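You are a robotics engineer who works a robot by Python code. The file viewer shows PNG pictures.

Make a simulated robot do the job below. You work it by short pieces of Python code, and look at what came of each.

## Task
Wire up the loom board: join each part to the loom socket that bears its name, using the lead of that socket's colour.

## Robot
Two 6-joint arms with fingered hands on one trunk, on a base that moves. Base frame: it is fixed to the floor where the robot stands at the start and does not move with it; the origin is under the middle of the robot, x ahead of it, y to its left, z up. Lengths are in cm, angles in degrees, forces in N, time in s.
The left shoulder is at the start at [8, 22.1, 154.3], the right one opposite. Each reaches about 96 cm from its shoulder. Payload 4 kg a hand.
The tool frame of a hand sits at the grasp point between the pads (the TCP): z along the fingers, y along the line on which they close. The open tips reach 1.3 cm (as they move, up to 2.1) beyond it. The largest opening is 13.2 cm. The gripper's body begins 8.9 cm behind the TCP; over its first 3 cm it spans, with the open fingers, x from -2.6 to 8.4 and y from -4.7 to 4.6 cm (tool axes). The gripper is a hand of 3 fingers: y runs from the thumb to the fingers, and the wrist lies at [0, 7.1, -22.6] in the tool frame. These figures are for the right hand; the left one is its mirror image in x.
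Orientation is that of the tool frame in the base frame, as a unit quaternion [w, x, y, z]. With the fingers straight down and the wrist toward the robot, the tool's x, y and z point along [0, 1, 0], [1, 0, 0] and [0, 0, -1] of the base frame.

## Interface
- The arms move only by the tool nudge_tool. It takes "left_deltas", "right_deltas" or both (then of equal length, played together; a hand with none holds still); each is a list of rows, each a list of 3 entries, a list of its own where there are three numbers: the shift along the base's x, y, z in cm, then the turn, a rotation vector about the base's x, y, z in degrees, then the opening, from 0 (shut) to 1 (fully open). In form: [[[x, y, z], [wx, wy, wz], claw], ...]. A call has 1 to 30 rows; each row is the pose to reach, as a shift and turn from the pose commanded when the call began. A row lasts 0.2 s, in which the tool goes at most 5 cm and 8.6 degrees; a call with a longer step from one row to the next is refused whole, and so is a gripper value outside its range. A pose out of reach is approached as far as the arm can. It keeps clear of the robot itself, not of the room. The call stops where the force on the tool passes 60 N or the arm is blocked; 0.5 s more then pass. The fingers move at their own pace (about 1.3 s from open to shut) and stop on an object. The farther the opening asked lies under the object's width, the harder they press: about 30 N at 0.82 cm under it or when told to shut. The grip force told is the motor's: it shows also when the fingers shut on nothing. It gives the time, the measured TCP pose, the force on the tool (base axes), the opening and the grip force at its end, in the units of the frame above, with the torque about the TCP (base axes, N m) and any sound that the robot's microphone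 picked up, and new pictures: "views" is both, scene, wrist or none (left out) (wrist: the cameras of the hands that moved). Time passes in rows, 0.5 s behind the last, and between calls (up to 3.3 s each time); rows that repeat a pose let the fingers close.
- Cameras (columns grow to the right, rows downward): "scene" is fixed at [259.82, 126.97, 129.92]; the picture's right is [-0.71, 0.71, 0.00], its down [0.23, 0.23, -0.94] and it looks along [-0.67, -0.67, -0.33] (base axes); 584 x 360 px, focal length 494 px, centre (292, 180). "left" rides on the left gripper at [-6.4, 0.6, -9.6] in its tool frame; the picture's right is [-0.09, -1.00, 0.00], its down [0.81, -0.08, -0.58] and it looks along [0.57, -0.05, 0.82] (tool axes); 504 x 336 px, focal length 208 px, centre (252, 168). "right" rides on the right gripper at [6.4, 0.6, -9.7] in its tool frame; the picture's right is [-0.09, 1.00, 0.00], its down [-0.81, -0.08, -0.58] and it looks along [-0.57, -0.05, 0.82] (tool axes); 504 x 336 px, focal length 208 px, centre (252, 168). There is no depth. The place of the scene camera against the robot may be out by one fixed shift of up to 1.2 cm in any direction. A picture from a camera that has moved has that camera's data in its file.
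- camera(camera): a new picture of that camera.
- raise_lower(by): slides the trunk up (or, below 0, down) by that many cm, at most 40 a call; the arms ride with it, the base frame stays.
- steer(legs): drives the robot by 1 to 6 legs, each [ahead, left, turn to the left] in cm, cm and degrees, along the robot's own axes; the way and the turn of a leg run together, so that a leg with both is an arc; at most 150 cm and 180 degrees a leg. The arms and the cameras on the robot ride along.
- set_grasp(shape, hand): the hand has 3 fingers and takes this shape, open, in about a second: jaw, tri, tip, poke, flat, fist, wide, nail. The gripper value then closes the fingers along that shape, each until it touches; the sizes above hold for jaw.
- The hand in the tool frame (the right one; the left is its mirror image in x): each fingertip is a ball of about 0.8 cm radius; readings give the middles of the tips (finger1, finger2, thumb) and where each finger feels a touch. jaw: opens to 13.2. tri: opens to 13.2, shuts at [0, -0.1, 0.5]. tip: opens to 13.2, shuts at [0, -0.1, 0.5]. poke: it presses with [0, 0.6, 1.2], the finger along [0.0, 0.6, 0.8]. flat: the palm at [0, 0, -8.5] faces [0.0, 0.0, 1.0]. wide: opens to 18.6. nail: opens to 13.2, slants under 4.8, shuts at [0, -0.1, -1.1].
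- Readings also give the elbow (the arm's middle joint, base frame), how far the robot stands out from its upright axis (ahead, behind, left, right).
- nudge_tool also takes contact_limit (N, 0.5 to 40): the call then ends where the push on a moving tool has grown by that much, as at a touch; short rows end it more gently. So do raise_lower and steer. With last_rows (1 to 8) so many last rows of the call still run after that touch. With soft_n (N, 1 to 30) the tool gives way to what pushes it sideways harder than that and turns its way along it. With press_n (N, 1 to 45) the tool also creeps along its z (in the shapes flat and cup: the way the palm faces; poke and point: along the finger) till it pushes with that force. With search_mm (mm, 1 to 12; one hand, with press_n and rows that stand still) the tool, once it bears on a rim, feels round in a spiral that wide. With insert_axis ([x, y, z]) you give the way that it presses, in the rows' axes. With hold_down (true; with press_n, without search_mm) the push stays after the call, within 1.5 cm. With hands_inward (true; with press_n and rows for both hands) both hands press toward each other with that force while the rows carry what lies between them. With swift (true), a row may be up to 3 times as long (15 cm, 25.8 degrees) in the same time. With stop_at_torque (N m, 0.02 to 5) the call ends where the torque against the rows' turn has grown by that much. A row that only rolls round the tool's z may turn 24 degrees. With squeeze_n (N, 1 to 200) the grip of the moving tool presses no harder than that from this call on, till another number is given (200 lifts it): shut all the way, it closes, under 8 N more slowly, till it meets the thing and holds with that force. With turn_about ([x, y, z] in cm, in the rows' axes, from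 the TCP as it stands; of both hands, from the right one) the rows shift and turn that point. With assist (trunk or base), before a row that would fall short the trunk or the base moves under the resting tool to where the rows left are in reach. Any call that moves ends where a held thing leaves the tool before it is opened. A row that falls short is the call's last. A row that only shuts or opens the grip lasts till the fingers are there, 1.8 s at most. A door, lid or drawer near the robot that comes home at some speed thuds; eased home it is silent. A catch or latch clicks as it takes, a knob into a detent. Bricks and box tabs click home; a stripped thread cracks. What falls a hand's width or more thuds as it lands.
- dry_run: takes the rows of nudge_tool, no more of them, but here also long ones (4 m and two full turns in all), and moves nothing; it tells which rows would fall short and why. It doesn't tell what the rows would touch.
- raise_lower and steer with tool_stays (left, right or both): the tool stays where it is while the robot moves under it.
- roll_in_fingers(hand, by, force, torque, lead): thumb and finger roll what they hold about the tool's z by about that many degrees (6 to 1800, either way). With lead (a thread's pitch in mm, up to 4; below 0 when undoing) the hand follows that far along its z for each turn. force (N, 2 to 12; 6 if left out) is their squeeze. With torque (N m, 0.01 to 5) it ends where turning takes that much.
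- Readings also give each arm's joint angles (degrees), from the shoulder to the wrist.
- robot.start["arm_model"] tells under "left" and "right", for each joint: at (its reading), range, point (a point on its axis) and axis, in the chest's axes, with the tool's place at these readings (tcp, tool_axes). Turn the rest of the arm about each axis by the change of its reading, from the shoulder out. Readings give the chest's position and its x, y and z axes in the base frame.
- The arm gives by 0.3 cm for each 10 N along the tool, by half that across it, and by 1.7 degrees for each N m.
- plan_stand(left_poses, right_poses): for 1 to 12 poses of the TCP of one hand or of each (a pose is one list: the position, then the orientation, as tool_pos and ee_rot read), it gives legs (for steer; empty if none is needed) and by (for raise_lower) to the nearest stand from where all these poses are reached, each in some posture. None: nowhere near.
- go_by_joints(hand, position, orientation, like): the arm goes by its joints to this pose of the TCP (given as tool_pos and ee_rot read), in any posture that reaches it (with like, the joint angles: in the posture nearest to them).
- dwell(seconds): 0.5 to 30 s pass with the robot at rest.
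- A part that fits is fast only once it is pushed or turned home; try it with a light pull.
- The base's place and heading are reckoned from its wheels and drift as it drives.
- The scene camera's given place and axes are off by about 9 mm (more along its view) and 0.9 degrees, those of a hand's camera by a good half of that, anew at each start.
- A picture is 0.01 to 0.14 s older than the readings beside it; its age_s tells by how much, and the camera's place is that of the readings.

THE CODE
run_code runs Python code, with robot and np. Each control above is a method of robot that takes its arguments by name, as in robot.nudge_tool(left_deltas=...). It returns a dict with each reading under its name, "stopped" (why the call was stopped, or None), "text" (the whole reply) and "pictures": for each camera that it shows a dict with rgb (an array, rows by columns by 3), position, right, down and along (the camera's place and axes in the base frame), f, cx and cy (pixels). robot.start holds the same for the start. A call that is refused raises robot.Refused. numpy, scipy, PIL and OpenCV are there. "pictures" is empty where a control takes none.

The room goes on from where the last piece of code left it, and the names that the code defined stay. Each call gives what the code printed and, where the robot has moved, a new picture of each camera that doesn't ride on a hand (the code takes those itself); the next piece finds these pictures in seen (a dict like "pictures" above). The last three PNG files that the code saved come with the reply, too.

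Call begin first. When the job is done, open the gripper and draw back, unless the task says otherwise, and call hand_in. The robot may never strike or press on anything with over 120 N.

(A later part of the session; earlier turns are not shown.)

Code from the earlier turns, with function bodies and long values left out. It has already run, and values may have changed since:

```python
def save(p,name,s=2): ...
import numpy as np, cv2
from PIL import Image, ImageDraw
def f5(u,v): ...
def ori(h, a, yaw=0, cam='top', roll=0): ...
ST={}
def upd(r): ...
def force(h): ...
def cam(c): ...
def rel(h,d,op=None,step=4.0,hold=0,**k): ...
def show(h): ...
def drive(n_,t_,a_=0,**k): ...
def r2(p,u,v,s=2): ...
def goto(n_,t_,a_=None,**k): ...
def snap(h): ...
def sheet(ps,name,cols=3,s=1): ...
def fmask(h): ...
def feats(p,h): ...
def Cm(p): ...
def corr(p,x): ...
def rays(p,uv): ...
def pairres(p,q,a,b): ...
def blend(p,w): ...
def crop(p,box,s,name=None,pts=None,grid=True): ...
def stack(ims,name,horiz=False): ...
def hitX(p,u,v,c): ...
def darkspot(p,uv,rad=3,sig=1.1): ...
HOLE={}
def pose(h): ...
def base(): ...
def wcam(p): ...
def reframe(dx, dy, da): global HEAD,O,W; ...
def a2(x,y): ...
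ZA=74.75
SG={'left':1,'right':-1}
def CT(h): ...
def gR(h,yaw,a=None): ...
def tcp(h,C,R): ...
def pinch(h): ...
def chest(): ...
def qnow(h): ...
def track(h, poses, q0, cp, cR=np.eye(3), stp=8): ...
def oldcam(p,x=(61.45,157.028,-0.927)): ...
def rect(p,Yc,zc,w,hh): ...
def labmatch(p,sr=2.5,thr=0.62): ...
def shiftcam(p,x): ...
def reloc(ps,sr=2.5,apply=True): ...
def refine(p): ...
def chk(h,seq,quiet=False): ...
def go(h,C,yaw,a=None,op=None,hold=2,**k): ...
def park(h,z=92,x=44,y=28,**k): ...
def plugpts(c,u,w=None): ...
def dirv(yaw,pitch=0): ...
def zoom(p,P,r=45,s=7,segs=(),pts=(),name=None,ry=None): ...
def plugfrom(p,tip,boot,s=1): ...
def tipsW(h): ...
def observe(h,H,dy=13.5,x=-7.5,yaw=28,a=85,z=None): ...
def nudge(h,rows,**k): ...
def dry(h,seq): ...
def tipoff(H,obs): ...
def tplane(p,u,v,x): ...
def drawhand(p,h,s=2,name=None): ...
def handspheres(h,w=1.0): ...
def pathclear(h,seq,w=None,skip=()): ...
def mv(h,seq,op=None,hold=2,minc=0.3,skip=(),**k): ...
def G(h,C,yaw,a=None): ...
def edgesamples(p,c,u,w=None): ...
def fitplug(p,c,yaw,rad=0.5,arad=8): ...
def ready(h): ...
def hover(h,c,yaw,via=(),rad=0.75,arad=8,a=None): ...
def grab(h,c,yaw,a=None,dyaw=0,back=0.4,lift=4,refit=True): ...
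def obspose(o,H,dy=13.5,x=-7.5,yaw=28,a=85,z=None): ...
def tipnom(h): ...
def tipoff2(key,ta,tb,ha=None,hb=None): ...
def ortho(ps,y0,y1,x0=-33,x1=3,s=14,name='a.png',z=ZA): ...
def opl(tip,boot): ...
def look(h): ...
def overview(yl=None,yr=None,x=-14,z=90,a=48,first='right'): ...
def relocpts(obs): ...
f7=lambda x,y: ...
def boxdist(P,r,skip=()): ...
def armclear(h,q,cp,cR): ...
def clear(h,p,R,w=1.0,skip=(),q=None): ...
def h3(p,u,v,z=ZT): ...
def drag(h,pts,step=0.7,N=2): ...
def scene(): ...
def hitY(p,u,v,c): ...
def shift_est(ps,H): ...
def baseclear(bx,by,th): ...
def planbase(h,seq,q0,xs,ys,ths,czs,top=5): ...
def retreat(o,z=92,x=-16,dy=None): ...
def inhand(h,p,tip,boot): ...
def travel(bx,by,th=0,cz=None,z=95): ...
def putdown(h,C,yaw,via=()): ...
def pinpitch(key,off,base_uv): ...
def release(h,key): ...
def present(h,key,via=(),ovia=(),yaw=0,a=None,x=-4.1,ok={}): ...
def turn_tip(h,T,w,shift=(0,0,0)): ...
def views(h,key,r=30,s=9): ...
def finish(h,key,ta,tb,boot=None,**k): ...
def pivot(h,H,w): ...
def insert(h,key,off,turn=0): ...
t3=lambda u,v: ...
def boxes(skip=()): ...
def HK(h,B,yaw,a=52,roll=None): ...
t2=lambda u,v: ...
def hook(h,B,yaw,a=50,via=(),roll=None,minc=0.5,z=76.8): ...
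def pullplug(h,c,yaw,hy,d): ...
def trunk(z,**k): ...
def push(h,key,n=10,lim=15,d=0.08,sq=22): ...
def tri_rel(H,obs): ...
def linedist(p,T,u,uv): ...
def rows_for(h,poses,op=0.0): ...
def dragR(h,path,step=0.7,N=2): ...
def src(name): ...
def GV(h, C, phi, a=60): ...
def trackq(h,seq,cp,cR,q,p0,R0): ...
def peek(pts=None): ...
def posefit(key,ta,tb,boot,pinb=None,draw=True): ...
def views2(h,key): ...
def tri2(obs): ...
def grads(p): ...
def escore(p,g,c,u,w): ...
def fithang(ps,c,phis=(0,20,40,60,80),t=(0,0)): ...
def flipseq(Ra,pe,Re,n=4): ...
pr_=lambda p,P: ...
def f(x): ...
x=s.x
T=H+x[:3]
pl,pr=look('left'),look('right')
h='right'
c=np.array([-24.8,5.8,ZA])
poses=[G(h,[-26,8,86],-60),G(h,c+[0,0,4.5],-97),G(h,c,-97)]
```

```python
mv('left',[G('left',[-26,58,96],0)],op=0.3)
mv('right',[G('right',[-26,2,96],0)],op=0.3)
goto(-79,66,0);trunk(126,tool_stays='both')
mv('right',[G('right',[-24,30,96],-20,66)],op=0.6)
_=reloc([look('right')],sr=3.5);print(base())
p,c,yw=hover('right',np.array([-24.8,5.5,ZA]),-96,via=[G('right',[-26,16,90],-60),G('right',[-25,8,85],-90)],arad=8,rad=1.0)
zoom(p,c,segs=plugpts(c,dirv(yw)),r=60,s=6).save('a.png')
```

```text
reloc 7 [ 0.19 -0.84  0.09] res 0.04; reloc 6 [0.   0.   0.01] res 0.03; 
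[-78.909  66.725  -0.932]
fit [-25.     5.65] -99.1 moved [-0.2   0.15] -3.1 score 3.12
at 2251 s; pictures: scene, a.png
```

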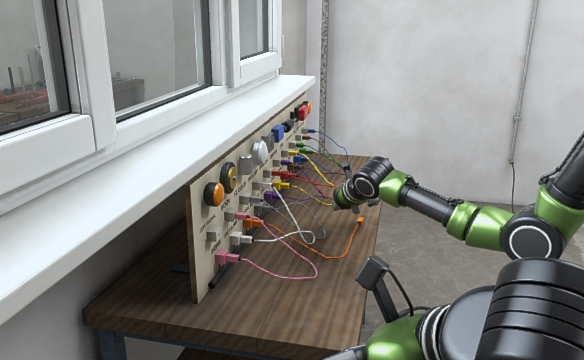

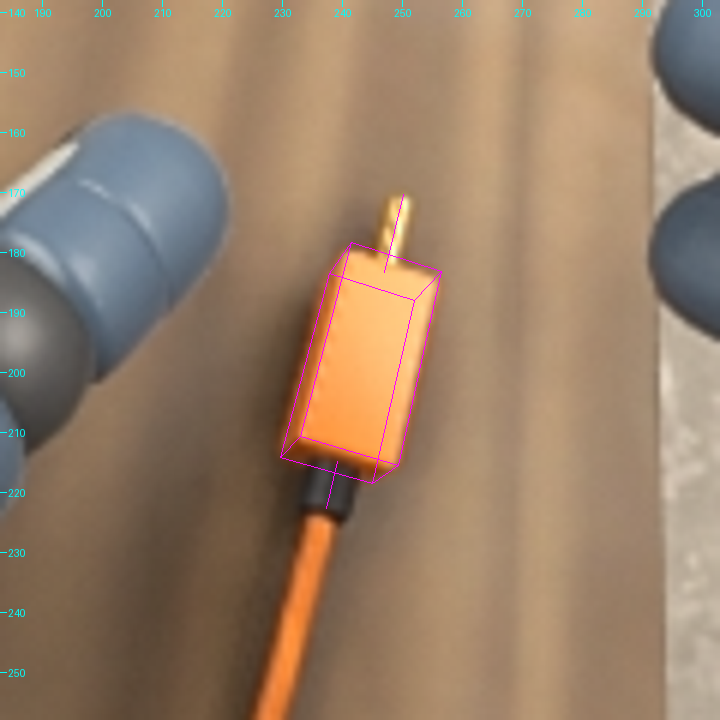

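```python
grab('right',c,yw,back=0.5,lift=4)
```

```text
fit [-24.95   5.67] -99.6 moved [0.05 0.02] -0.6 score 3.09
touch z 75.08 74.92 w 0.3 g 6.8 [None, [-0.93, 0.73, 0.57], [-0.31, -0.54, 0.37]] [[1.22, 0.31, 0.26], [-1.18, 1.16, 0.56], [0.06, -1.04, 0.37]]
at 2261 s; pictures: scene, a.png
```

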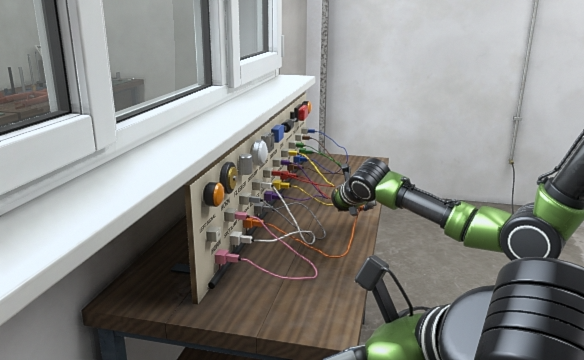

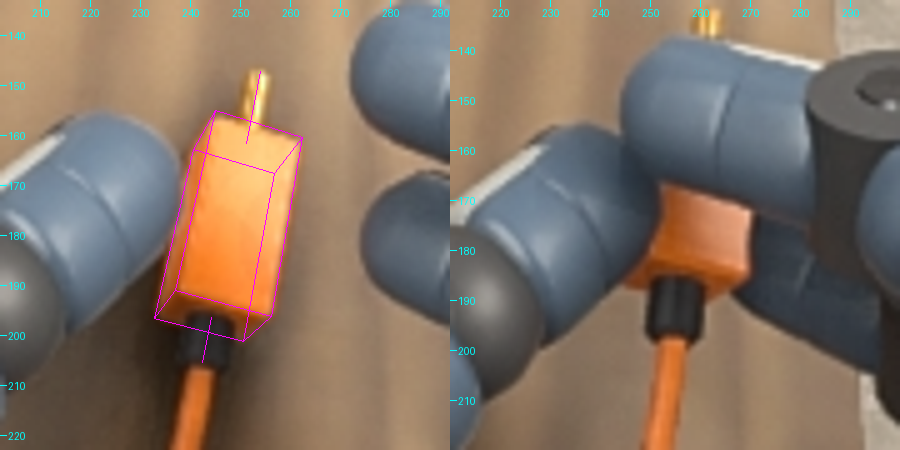

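```python
putdown('right',[-24.3,8],-88)
rel('right',[0,0,0],op=0.3,hold=3)
p=look('right');c0=pinch('right')+0.7*dirv(-88);c0[2]=ZA
c,yw=fitplug(p,c0,-88,0.9,14)
zoom(p,c,segs=plugpts(c,dirv(yw)),r=60,s=6).save('a.png')
```

```text
down at [-24.47   8.07  74.95]
fit [-24.36   7.19] -85.3 moved [-0.14 -0.21] 2.7 score 3.07
at 2270 s; pictures: scene, a.png
```

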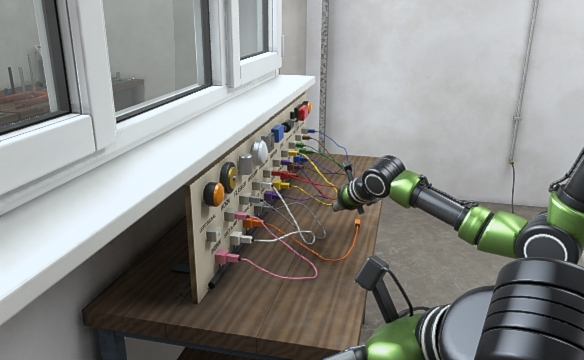

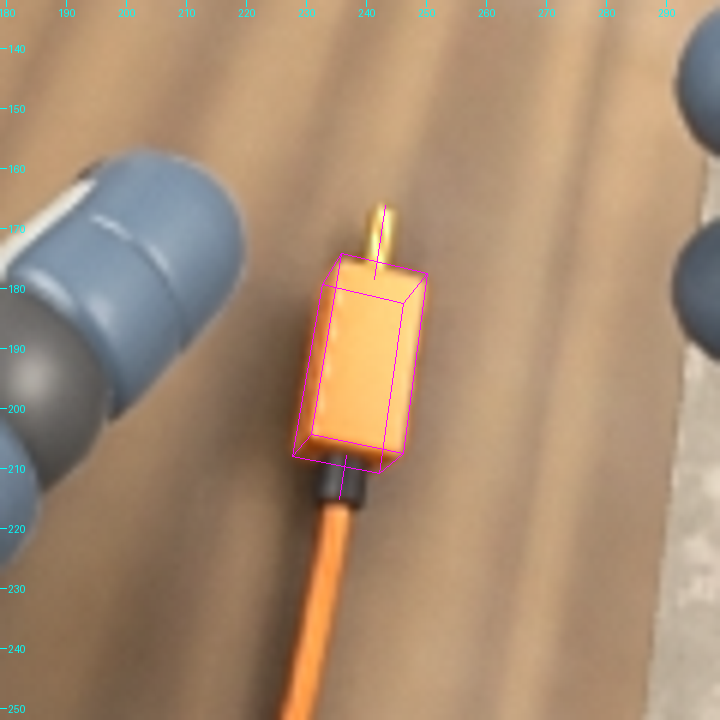

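```python
grab('right',c,yw,back=0.35,lift=4)
```

```text
fit [-24.46   7.26] -85.8 moved [-0.1   0.07] -0.6 score 3.16
touch z 75.11 74.98 w 0.31 g 14.9 [None, [-0.89, 0.77, 0.53], [-0.16, -0.44, 0.44]] [[1.18, -0.01, 0.23], [-1.24, 1.21, 0.6], [-0.01, -0.96, 0.26]]
at 2282 s; pictures: scene, a.png
```

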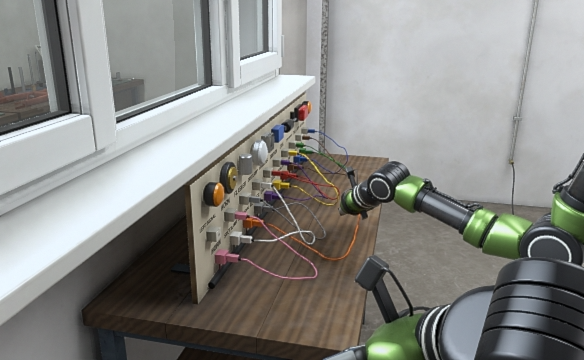

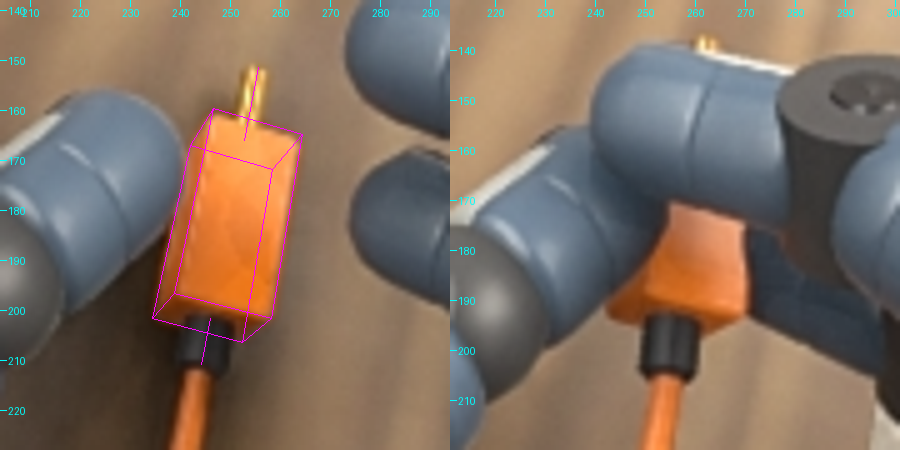

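```python
mv('right',[G('right',[-24,13,88],-75),G('right',[-23,21,97],-45)],step=1.5,ang=5)
trunk(138,tool_stays='both')
mv('right',[G('right',[-22,30,98],-15),G('right',[-21,39,95],0),G('right',[-15,45,90],0)],step=1.5,ang=5,contact_limit=4)
print(force('right'),ST['right_width'])
goto(-73,62,0,tool_stays='right')
p=look('right');save(p,'a.png',2)
```

```text
[ 0.624 -0.333  0.6  ] 0.24
at 2304 s; pictures: scene, a.png
```

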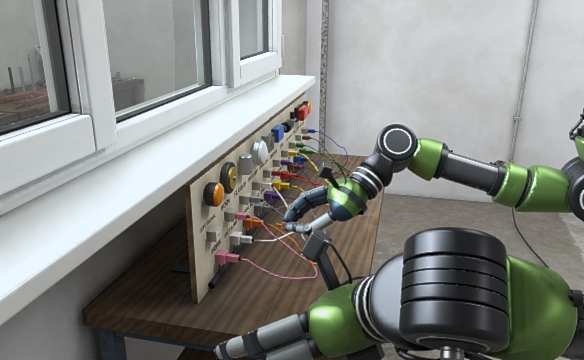

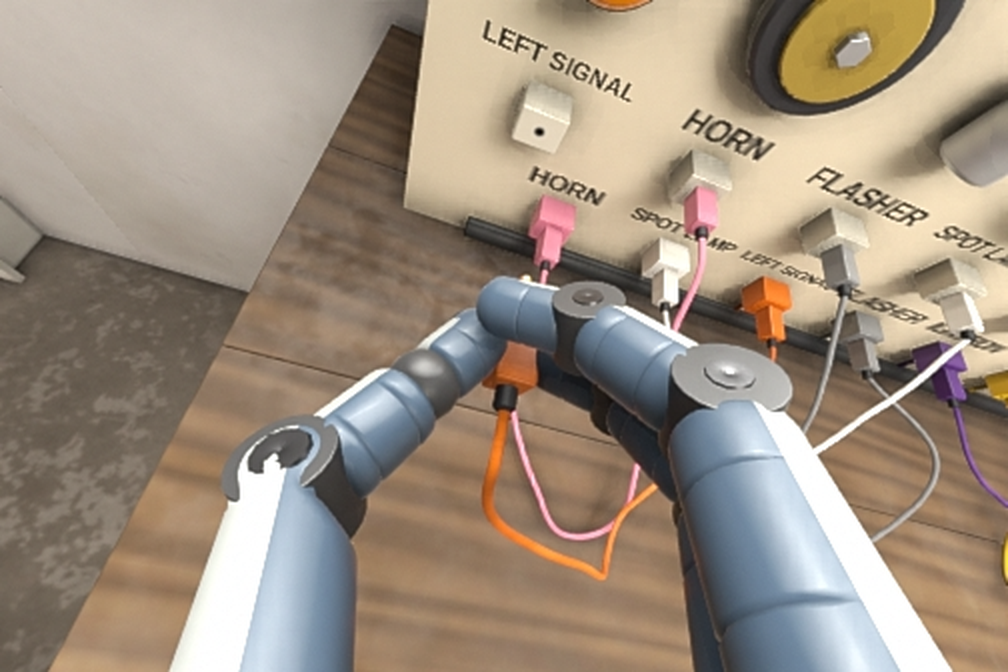

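```python
present('right','U0',x=-4.1,ovia=[G('left',[-16,70,92],-15,75)],ok=dict(z=88))
views2('right','U0')
```

```text
shift 5 [-0.16  0.02]
grip 15.3
nominal tip-hole [-1.37  0.32 -0.04] pred own [[268.7, 123.1], [261.2, 138.5], [249.9, 203.4]] other [[321.4, 109.9], [327.9, 116.1]]
a hole (array([269.9, 123.6]), np.float64(0.69)) b hole (array([321.9, 109.9]), np.float64(0.51)) 
nominal tip-hole [-1.37  0.32 -0.04] pred own [[268.5, 123.3], [261.0, 138.8], [249.7, 203.7]] other [[321.6, 109.8], [328.1, 116.0]]
a hole (array([269.6, 123.9]), np.float64(0.68)) b hole (array([322.1, 109.6]), np.float64(0.53))
at 2311 s; pictures: scene, a.png
```

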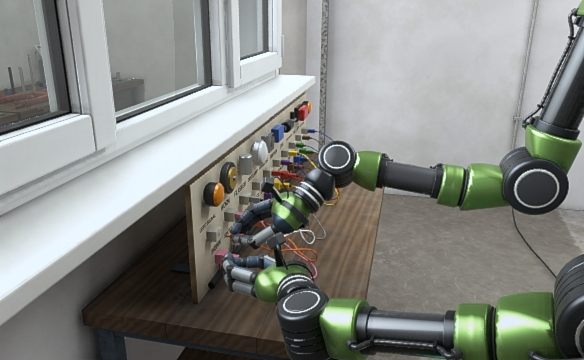

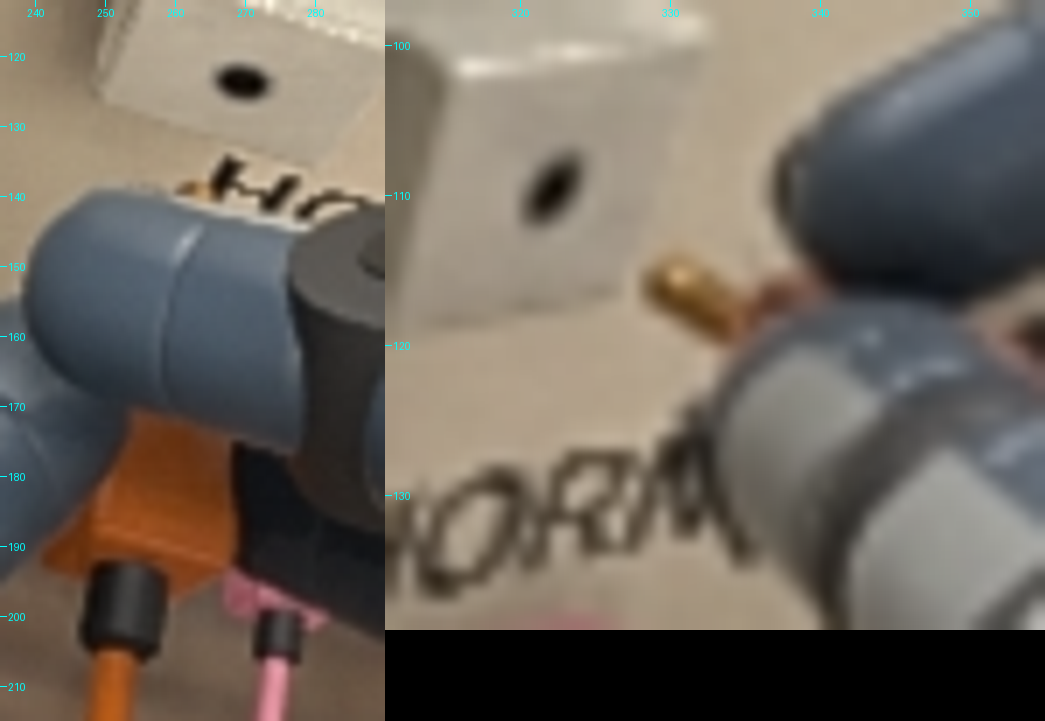

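```python
x=posefit('U0',(263,138.9),(329.3,115.4),(251.9,204.7),(334.3,118.6))
Image.open('a.png').save('b.png')
H=HOLE['U0']
turn_tip('right',H+x[:3],[0,float(np.clip(x[4]*0.8,-6,6)),-x[3]],shift=[-0.55-x[0],-x[1],-x[2]])
views2('right','U0')
```

```text
off,yaw,pitch [-1.38  0.28  0.03  0.85  2.91] res [-0.   0.2 -0.1 -0.2  0.  -0.   0.1 -0. ]
nominal tip-hole [-0.55 -0.1   0.08] pred own [[260.6, 131.9], [261.2, 138.8], [249.7, 205.3]] other [[321.5, 109.8], [325.9, 111.1]]
a hole (array([261.9, 132.4]), np.float64(0.61)) b hole (array([322.1, 109.6]), np.float64(0.49))
at 2314 s; pictures: scene, b.png, a.png
```

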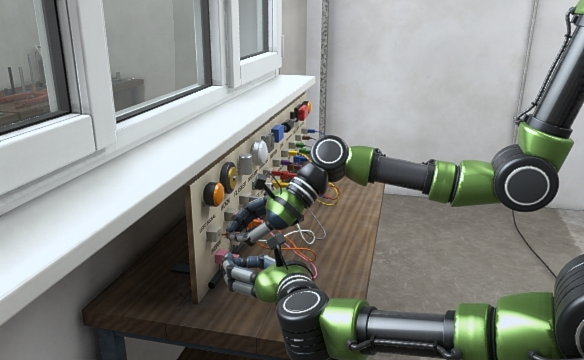

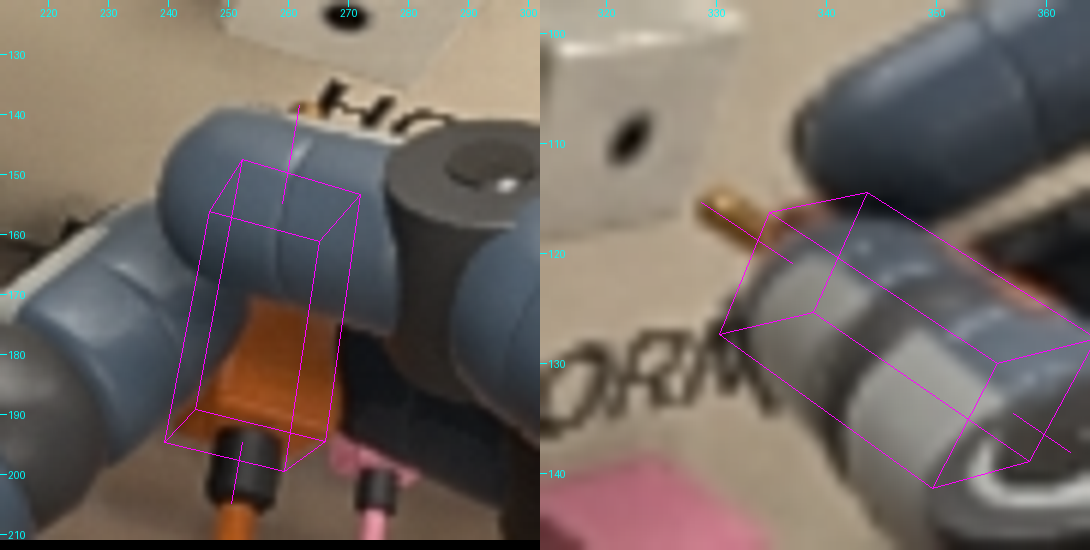

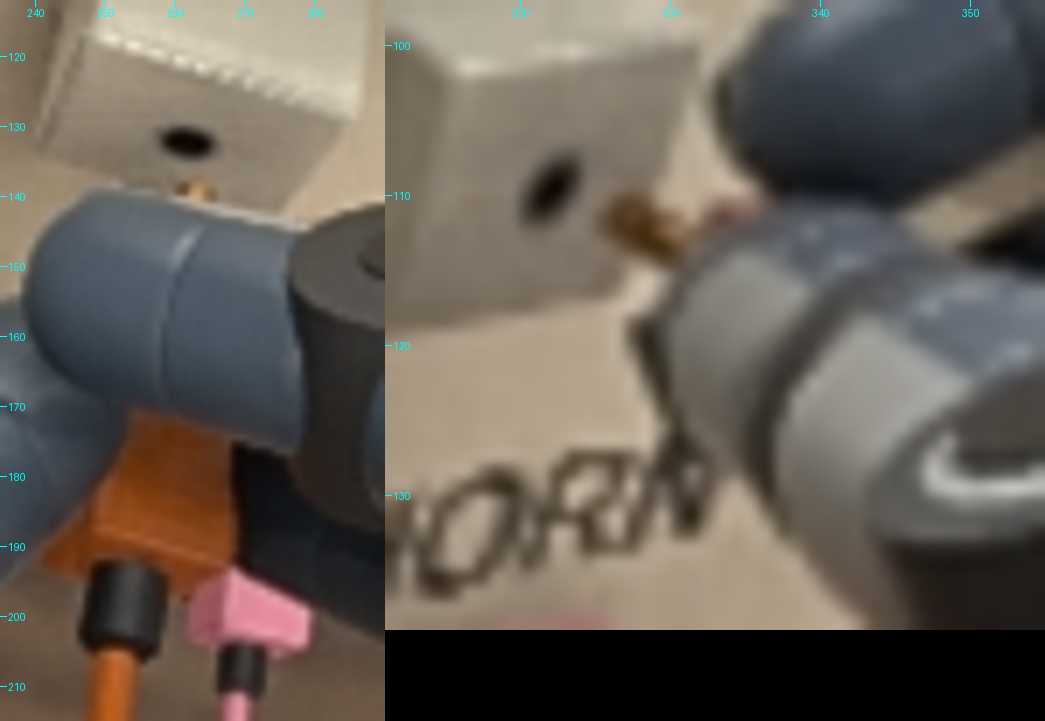

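```python
finish('right','U0',(263,138.8),(326.6,111.4),boot=(251.8,204.7))
```

```text
tip-hole [-0.5  -0.16  0.02] [0.03, 0.03]
yaw -0.0 len 4.37
depth 0.7 F [-3.   0.3 -0.3] heard None stop True
depth 1.32 F [-9.6  0.4 -1. ] heard snap stop False
pull [ 1.6  0.1 -1.5] moved -0.11
at 2328 s; pictures: scene, b.png
```

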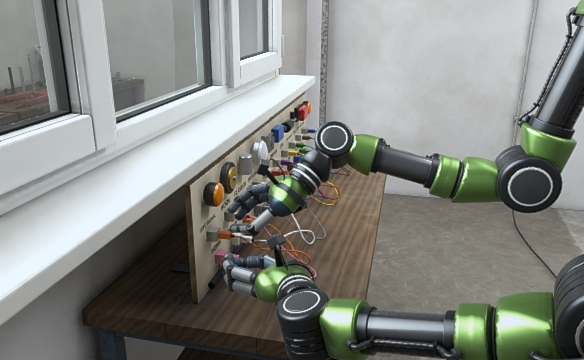

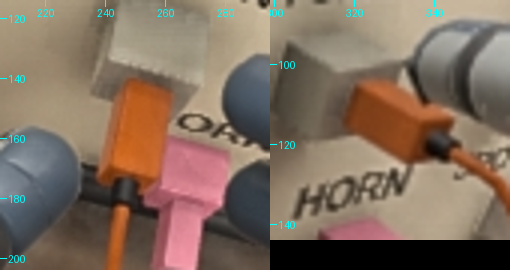

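```python
retreat('left',z=97);retreat('right',z=97)
goto(-82,20,0);trunk(132,tool_stays='both')
def frontshots(yl,yr):
    mv('left',[(np.array([-20,yl,93.]),ori('left',88,0))],op=0.8)
    mv('right',[(np.array([-20,yr,93.]),ori('right',88,0))],op=0.8)
    return look('left'),look('right')
pA,pB=frontshots(36,12)
for h in('left','right'): mv(h,[G(h,[-27,base()[1]+SG[h]*24,97],0)],op=0.3)
goto(-82,-24,0)
pC,pD=frontshots(-12,-36)
for i,(p1_,p2_) in enumerate(((pA,pB),(pC,pD))):
    stack([crop(p1_,(60,0,444,170),3),crop(p2_,(60,0,444,170),3)],'ab'[i]+'.png',False)
```

```text
at 2355 s; pictures: scene, a.png, b.png
```

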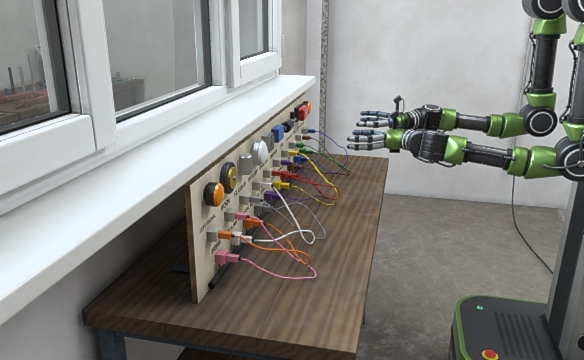

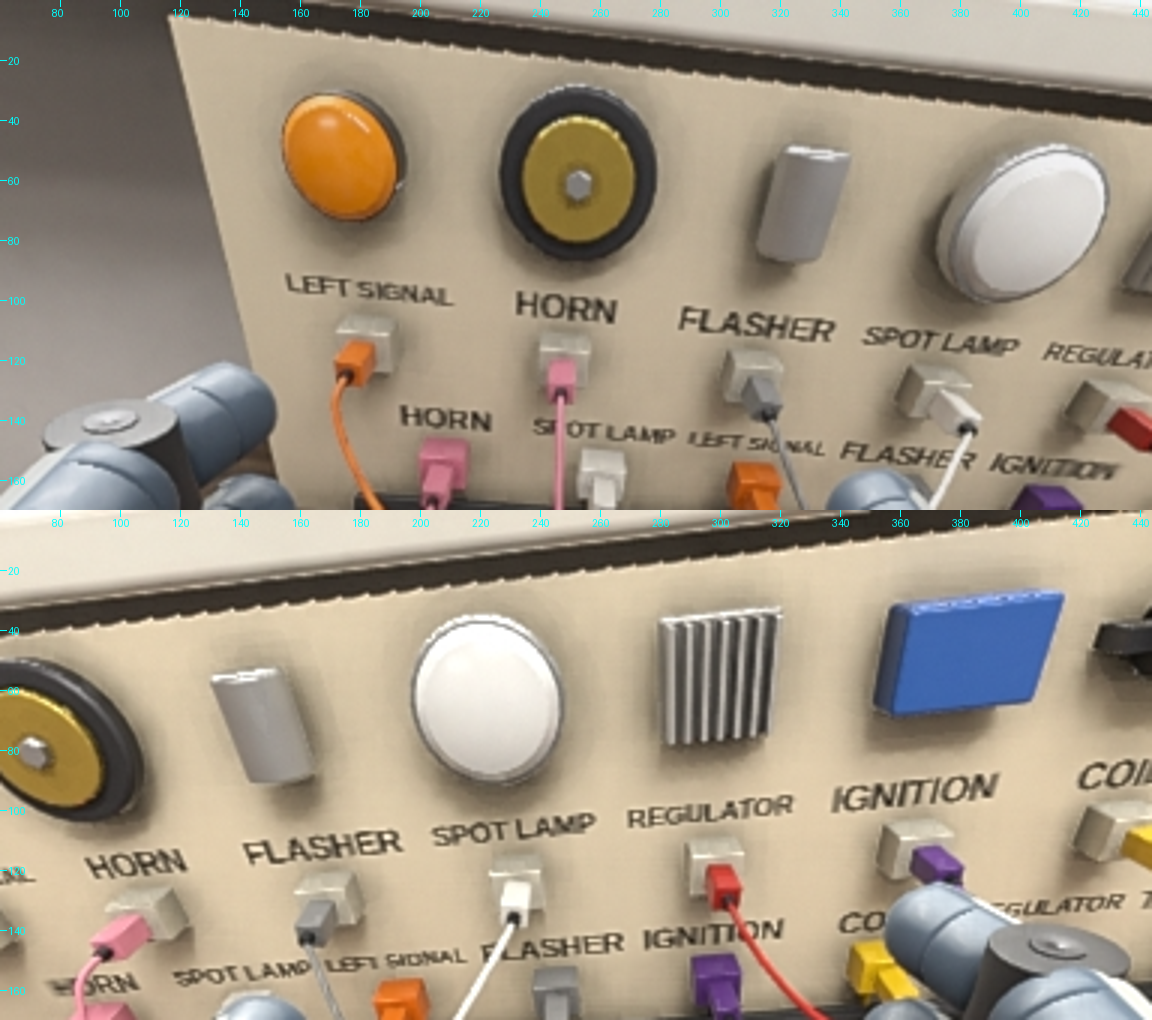

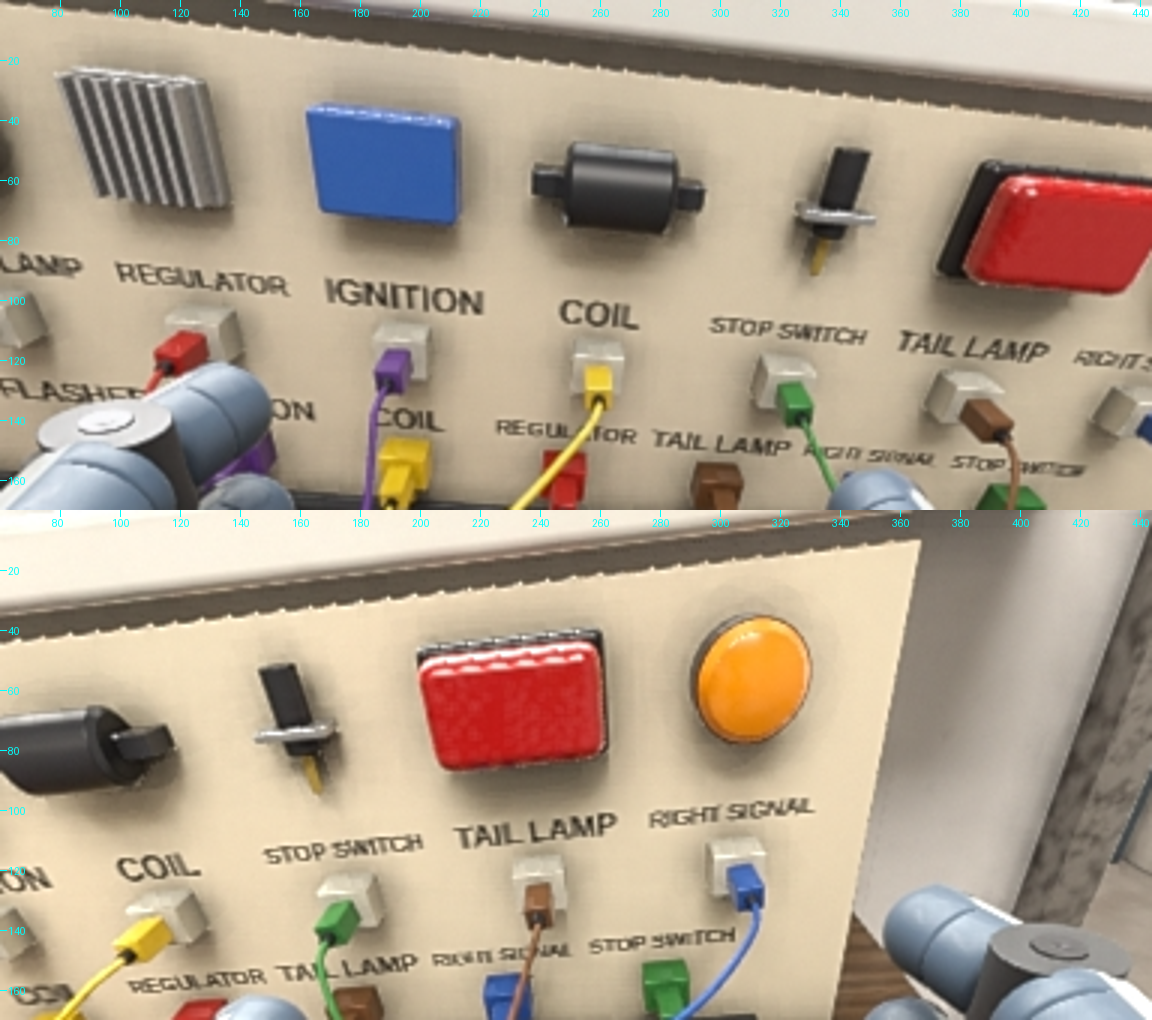

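```python
tiles={}
def topshot(h,y):
    mv(h,[G(h,[-9,y,93],0,62)],op=0.9,minc=0.8)
    p=look(h);tiles[y]=p;return p
goto(-76,-24,0);trunk(138,tool_stays='both')
_=reloc([look('left'),look('right')],sr=3.5)
mv('left',[G('left',[-20,4,96],0)],op=0.3)
topshot('right',-42);topshot('right',-22)
mv('right',[G('right',[-22,-46,96],0)],op=0.3)
topshot('left',-1)
mv('left',[G('left',[-22,2,96],0)],op=0.3)
goto(-76,14,0)
topshot('left',20);topshot('left',41)
mv('left',[G('left',[-22,40,96],0)],op=0.3)
for row,nm in(('U','a.png'),('L','b.png')):
    ims=[]
    for i in range(10):
        H=HOLE[row+str(i)];y=min(tiles,key=lambda y:abs(y-H[1]));ims.append(zoom(tiles[y],H+[-0.8,0,0],r=28 if row=='U' else 22,s=5 if row=='U' else 6))
    stack([stack(ims[:5],None,True),stack(ims[5:],None,True)],nm,False)
```

```text
reloc 18 [ 0.1   1.13 -0.05] res 0.25; reloc 18 [-0.03  0.    0.08] res 0.31;
at 2378 s; pictures: scene, a.png, b.png
```

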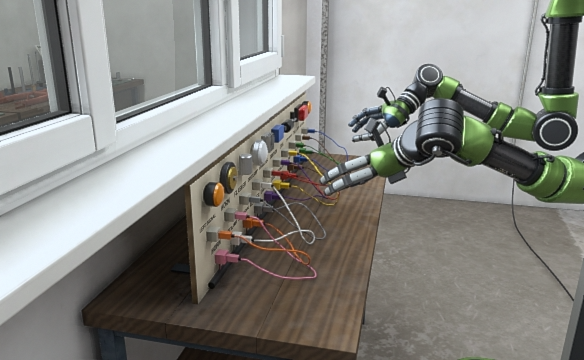

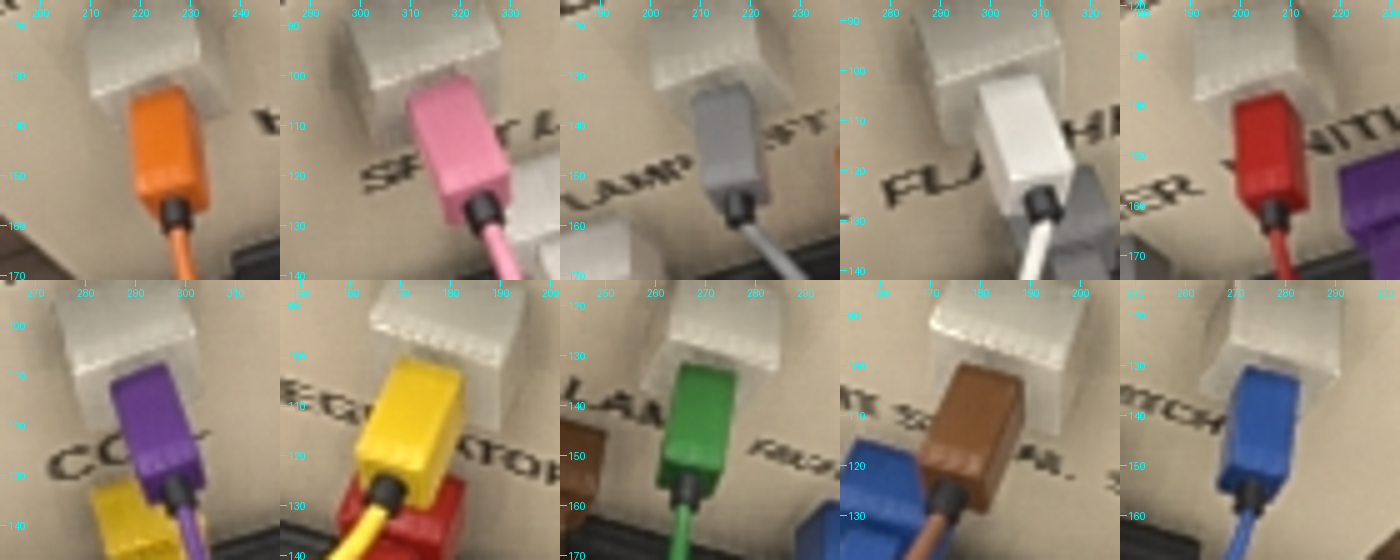

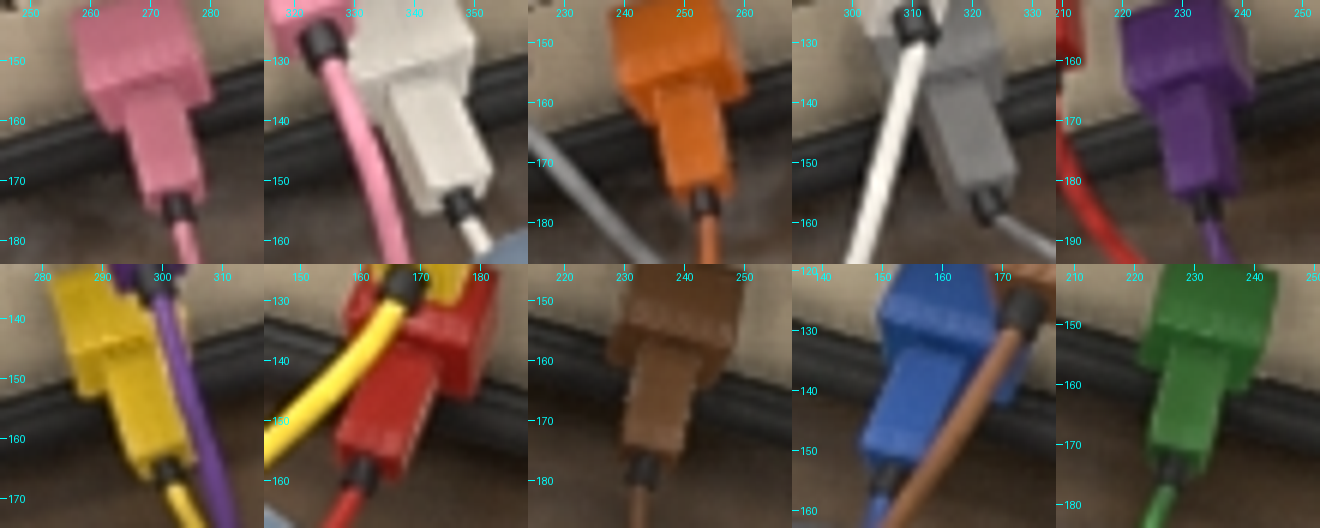

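```python
b=base()
for h in('left','right'): mv(h,[G(h,[b[0]+52,b[1]+SG[h]*26,100],0,72)],op=1.0,hold=4)
goto(-105,5,0)
upd(robot.dwell(seconds=3))
print(ST['left_width'],ST['right_width'],pinch('left'),pinch('right'))
stack([crop(look('left'),(0,0,504,200),2),crop(look('right'),(0,0,504,200),2)],'a.png',False)
```

```text
13.19 13.13 [-53.153  30.997 100.18 ] [-53.737 -20.93  100.191]
at 2386 s; pictures: scene, a.png
```

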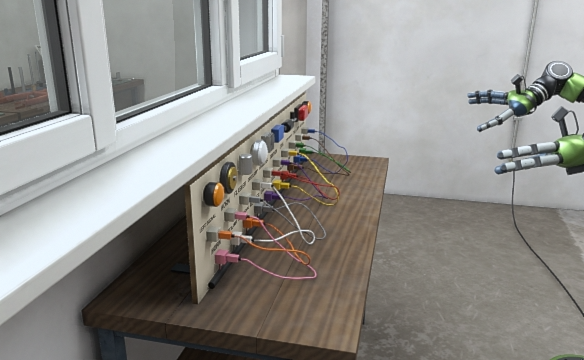

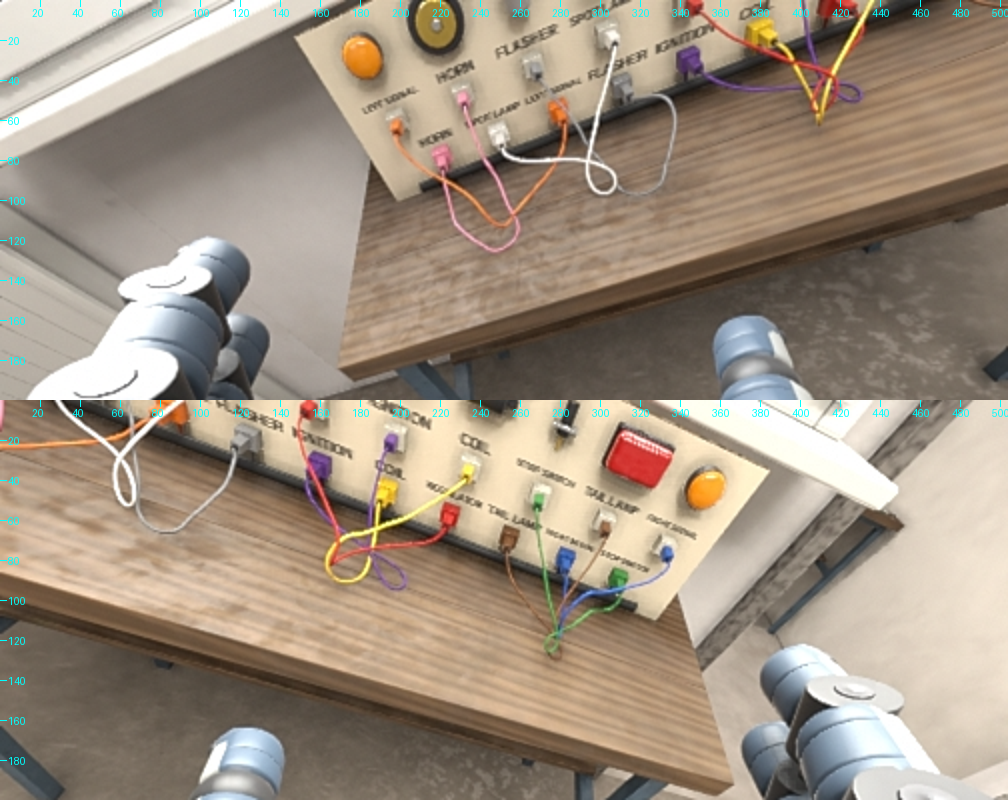

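Request:
hand_in()

```text
Handed in.
```

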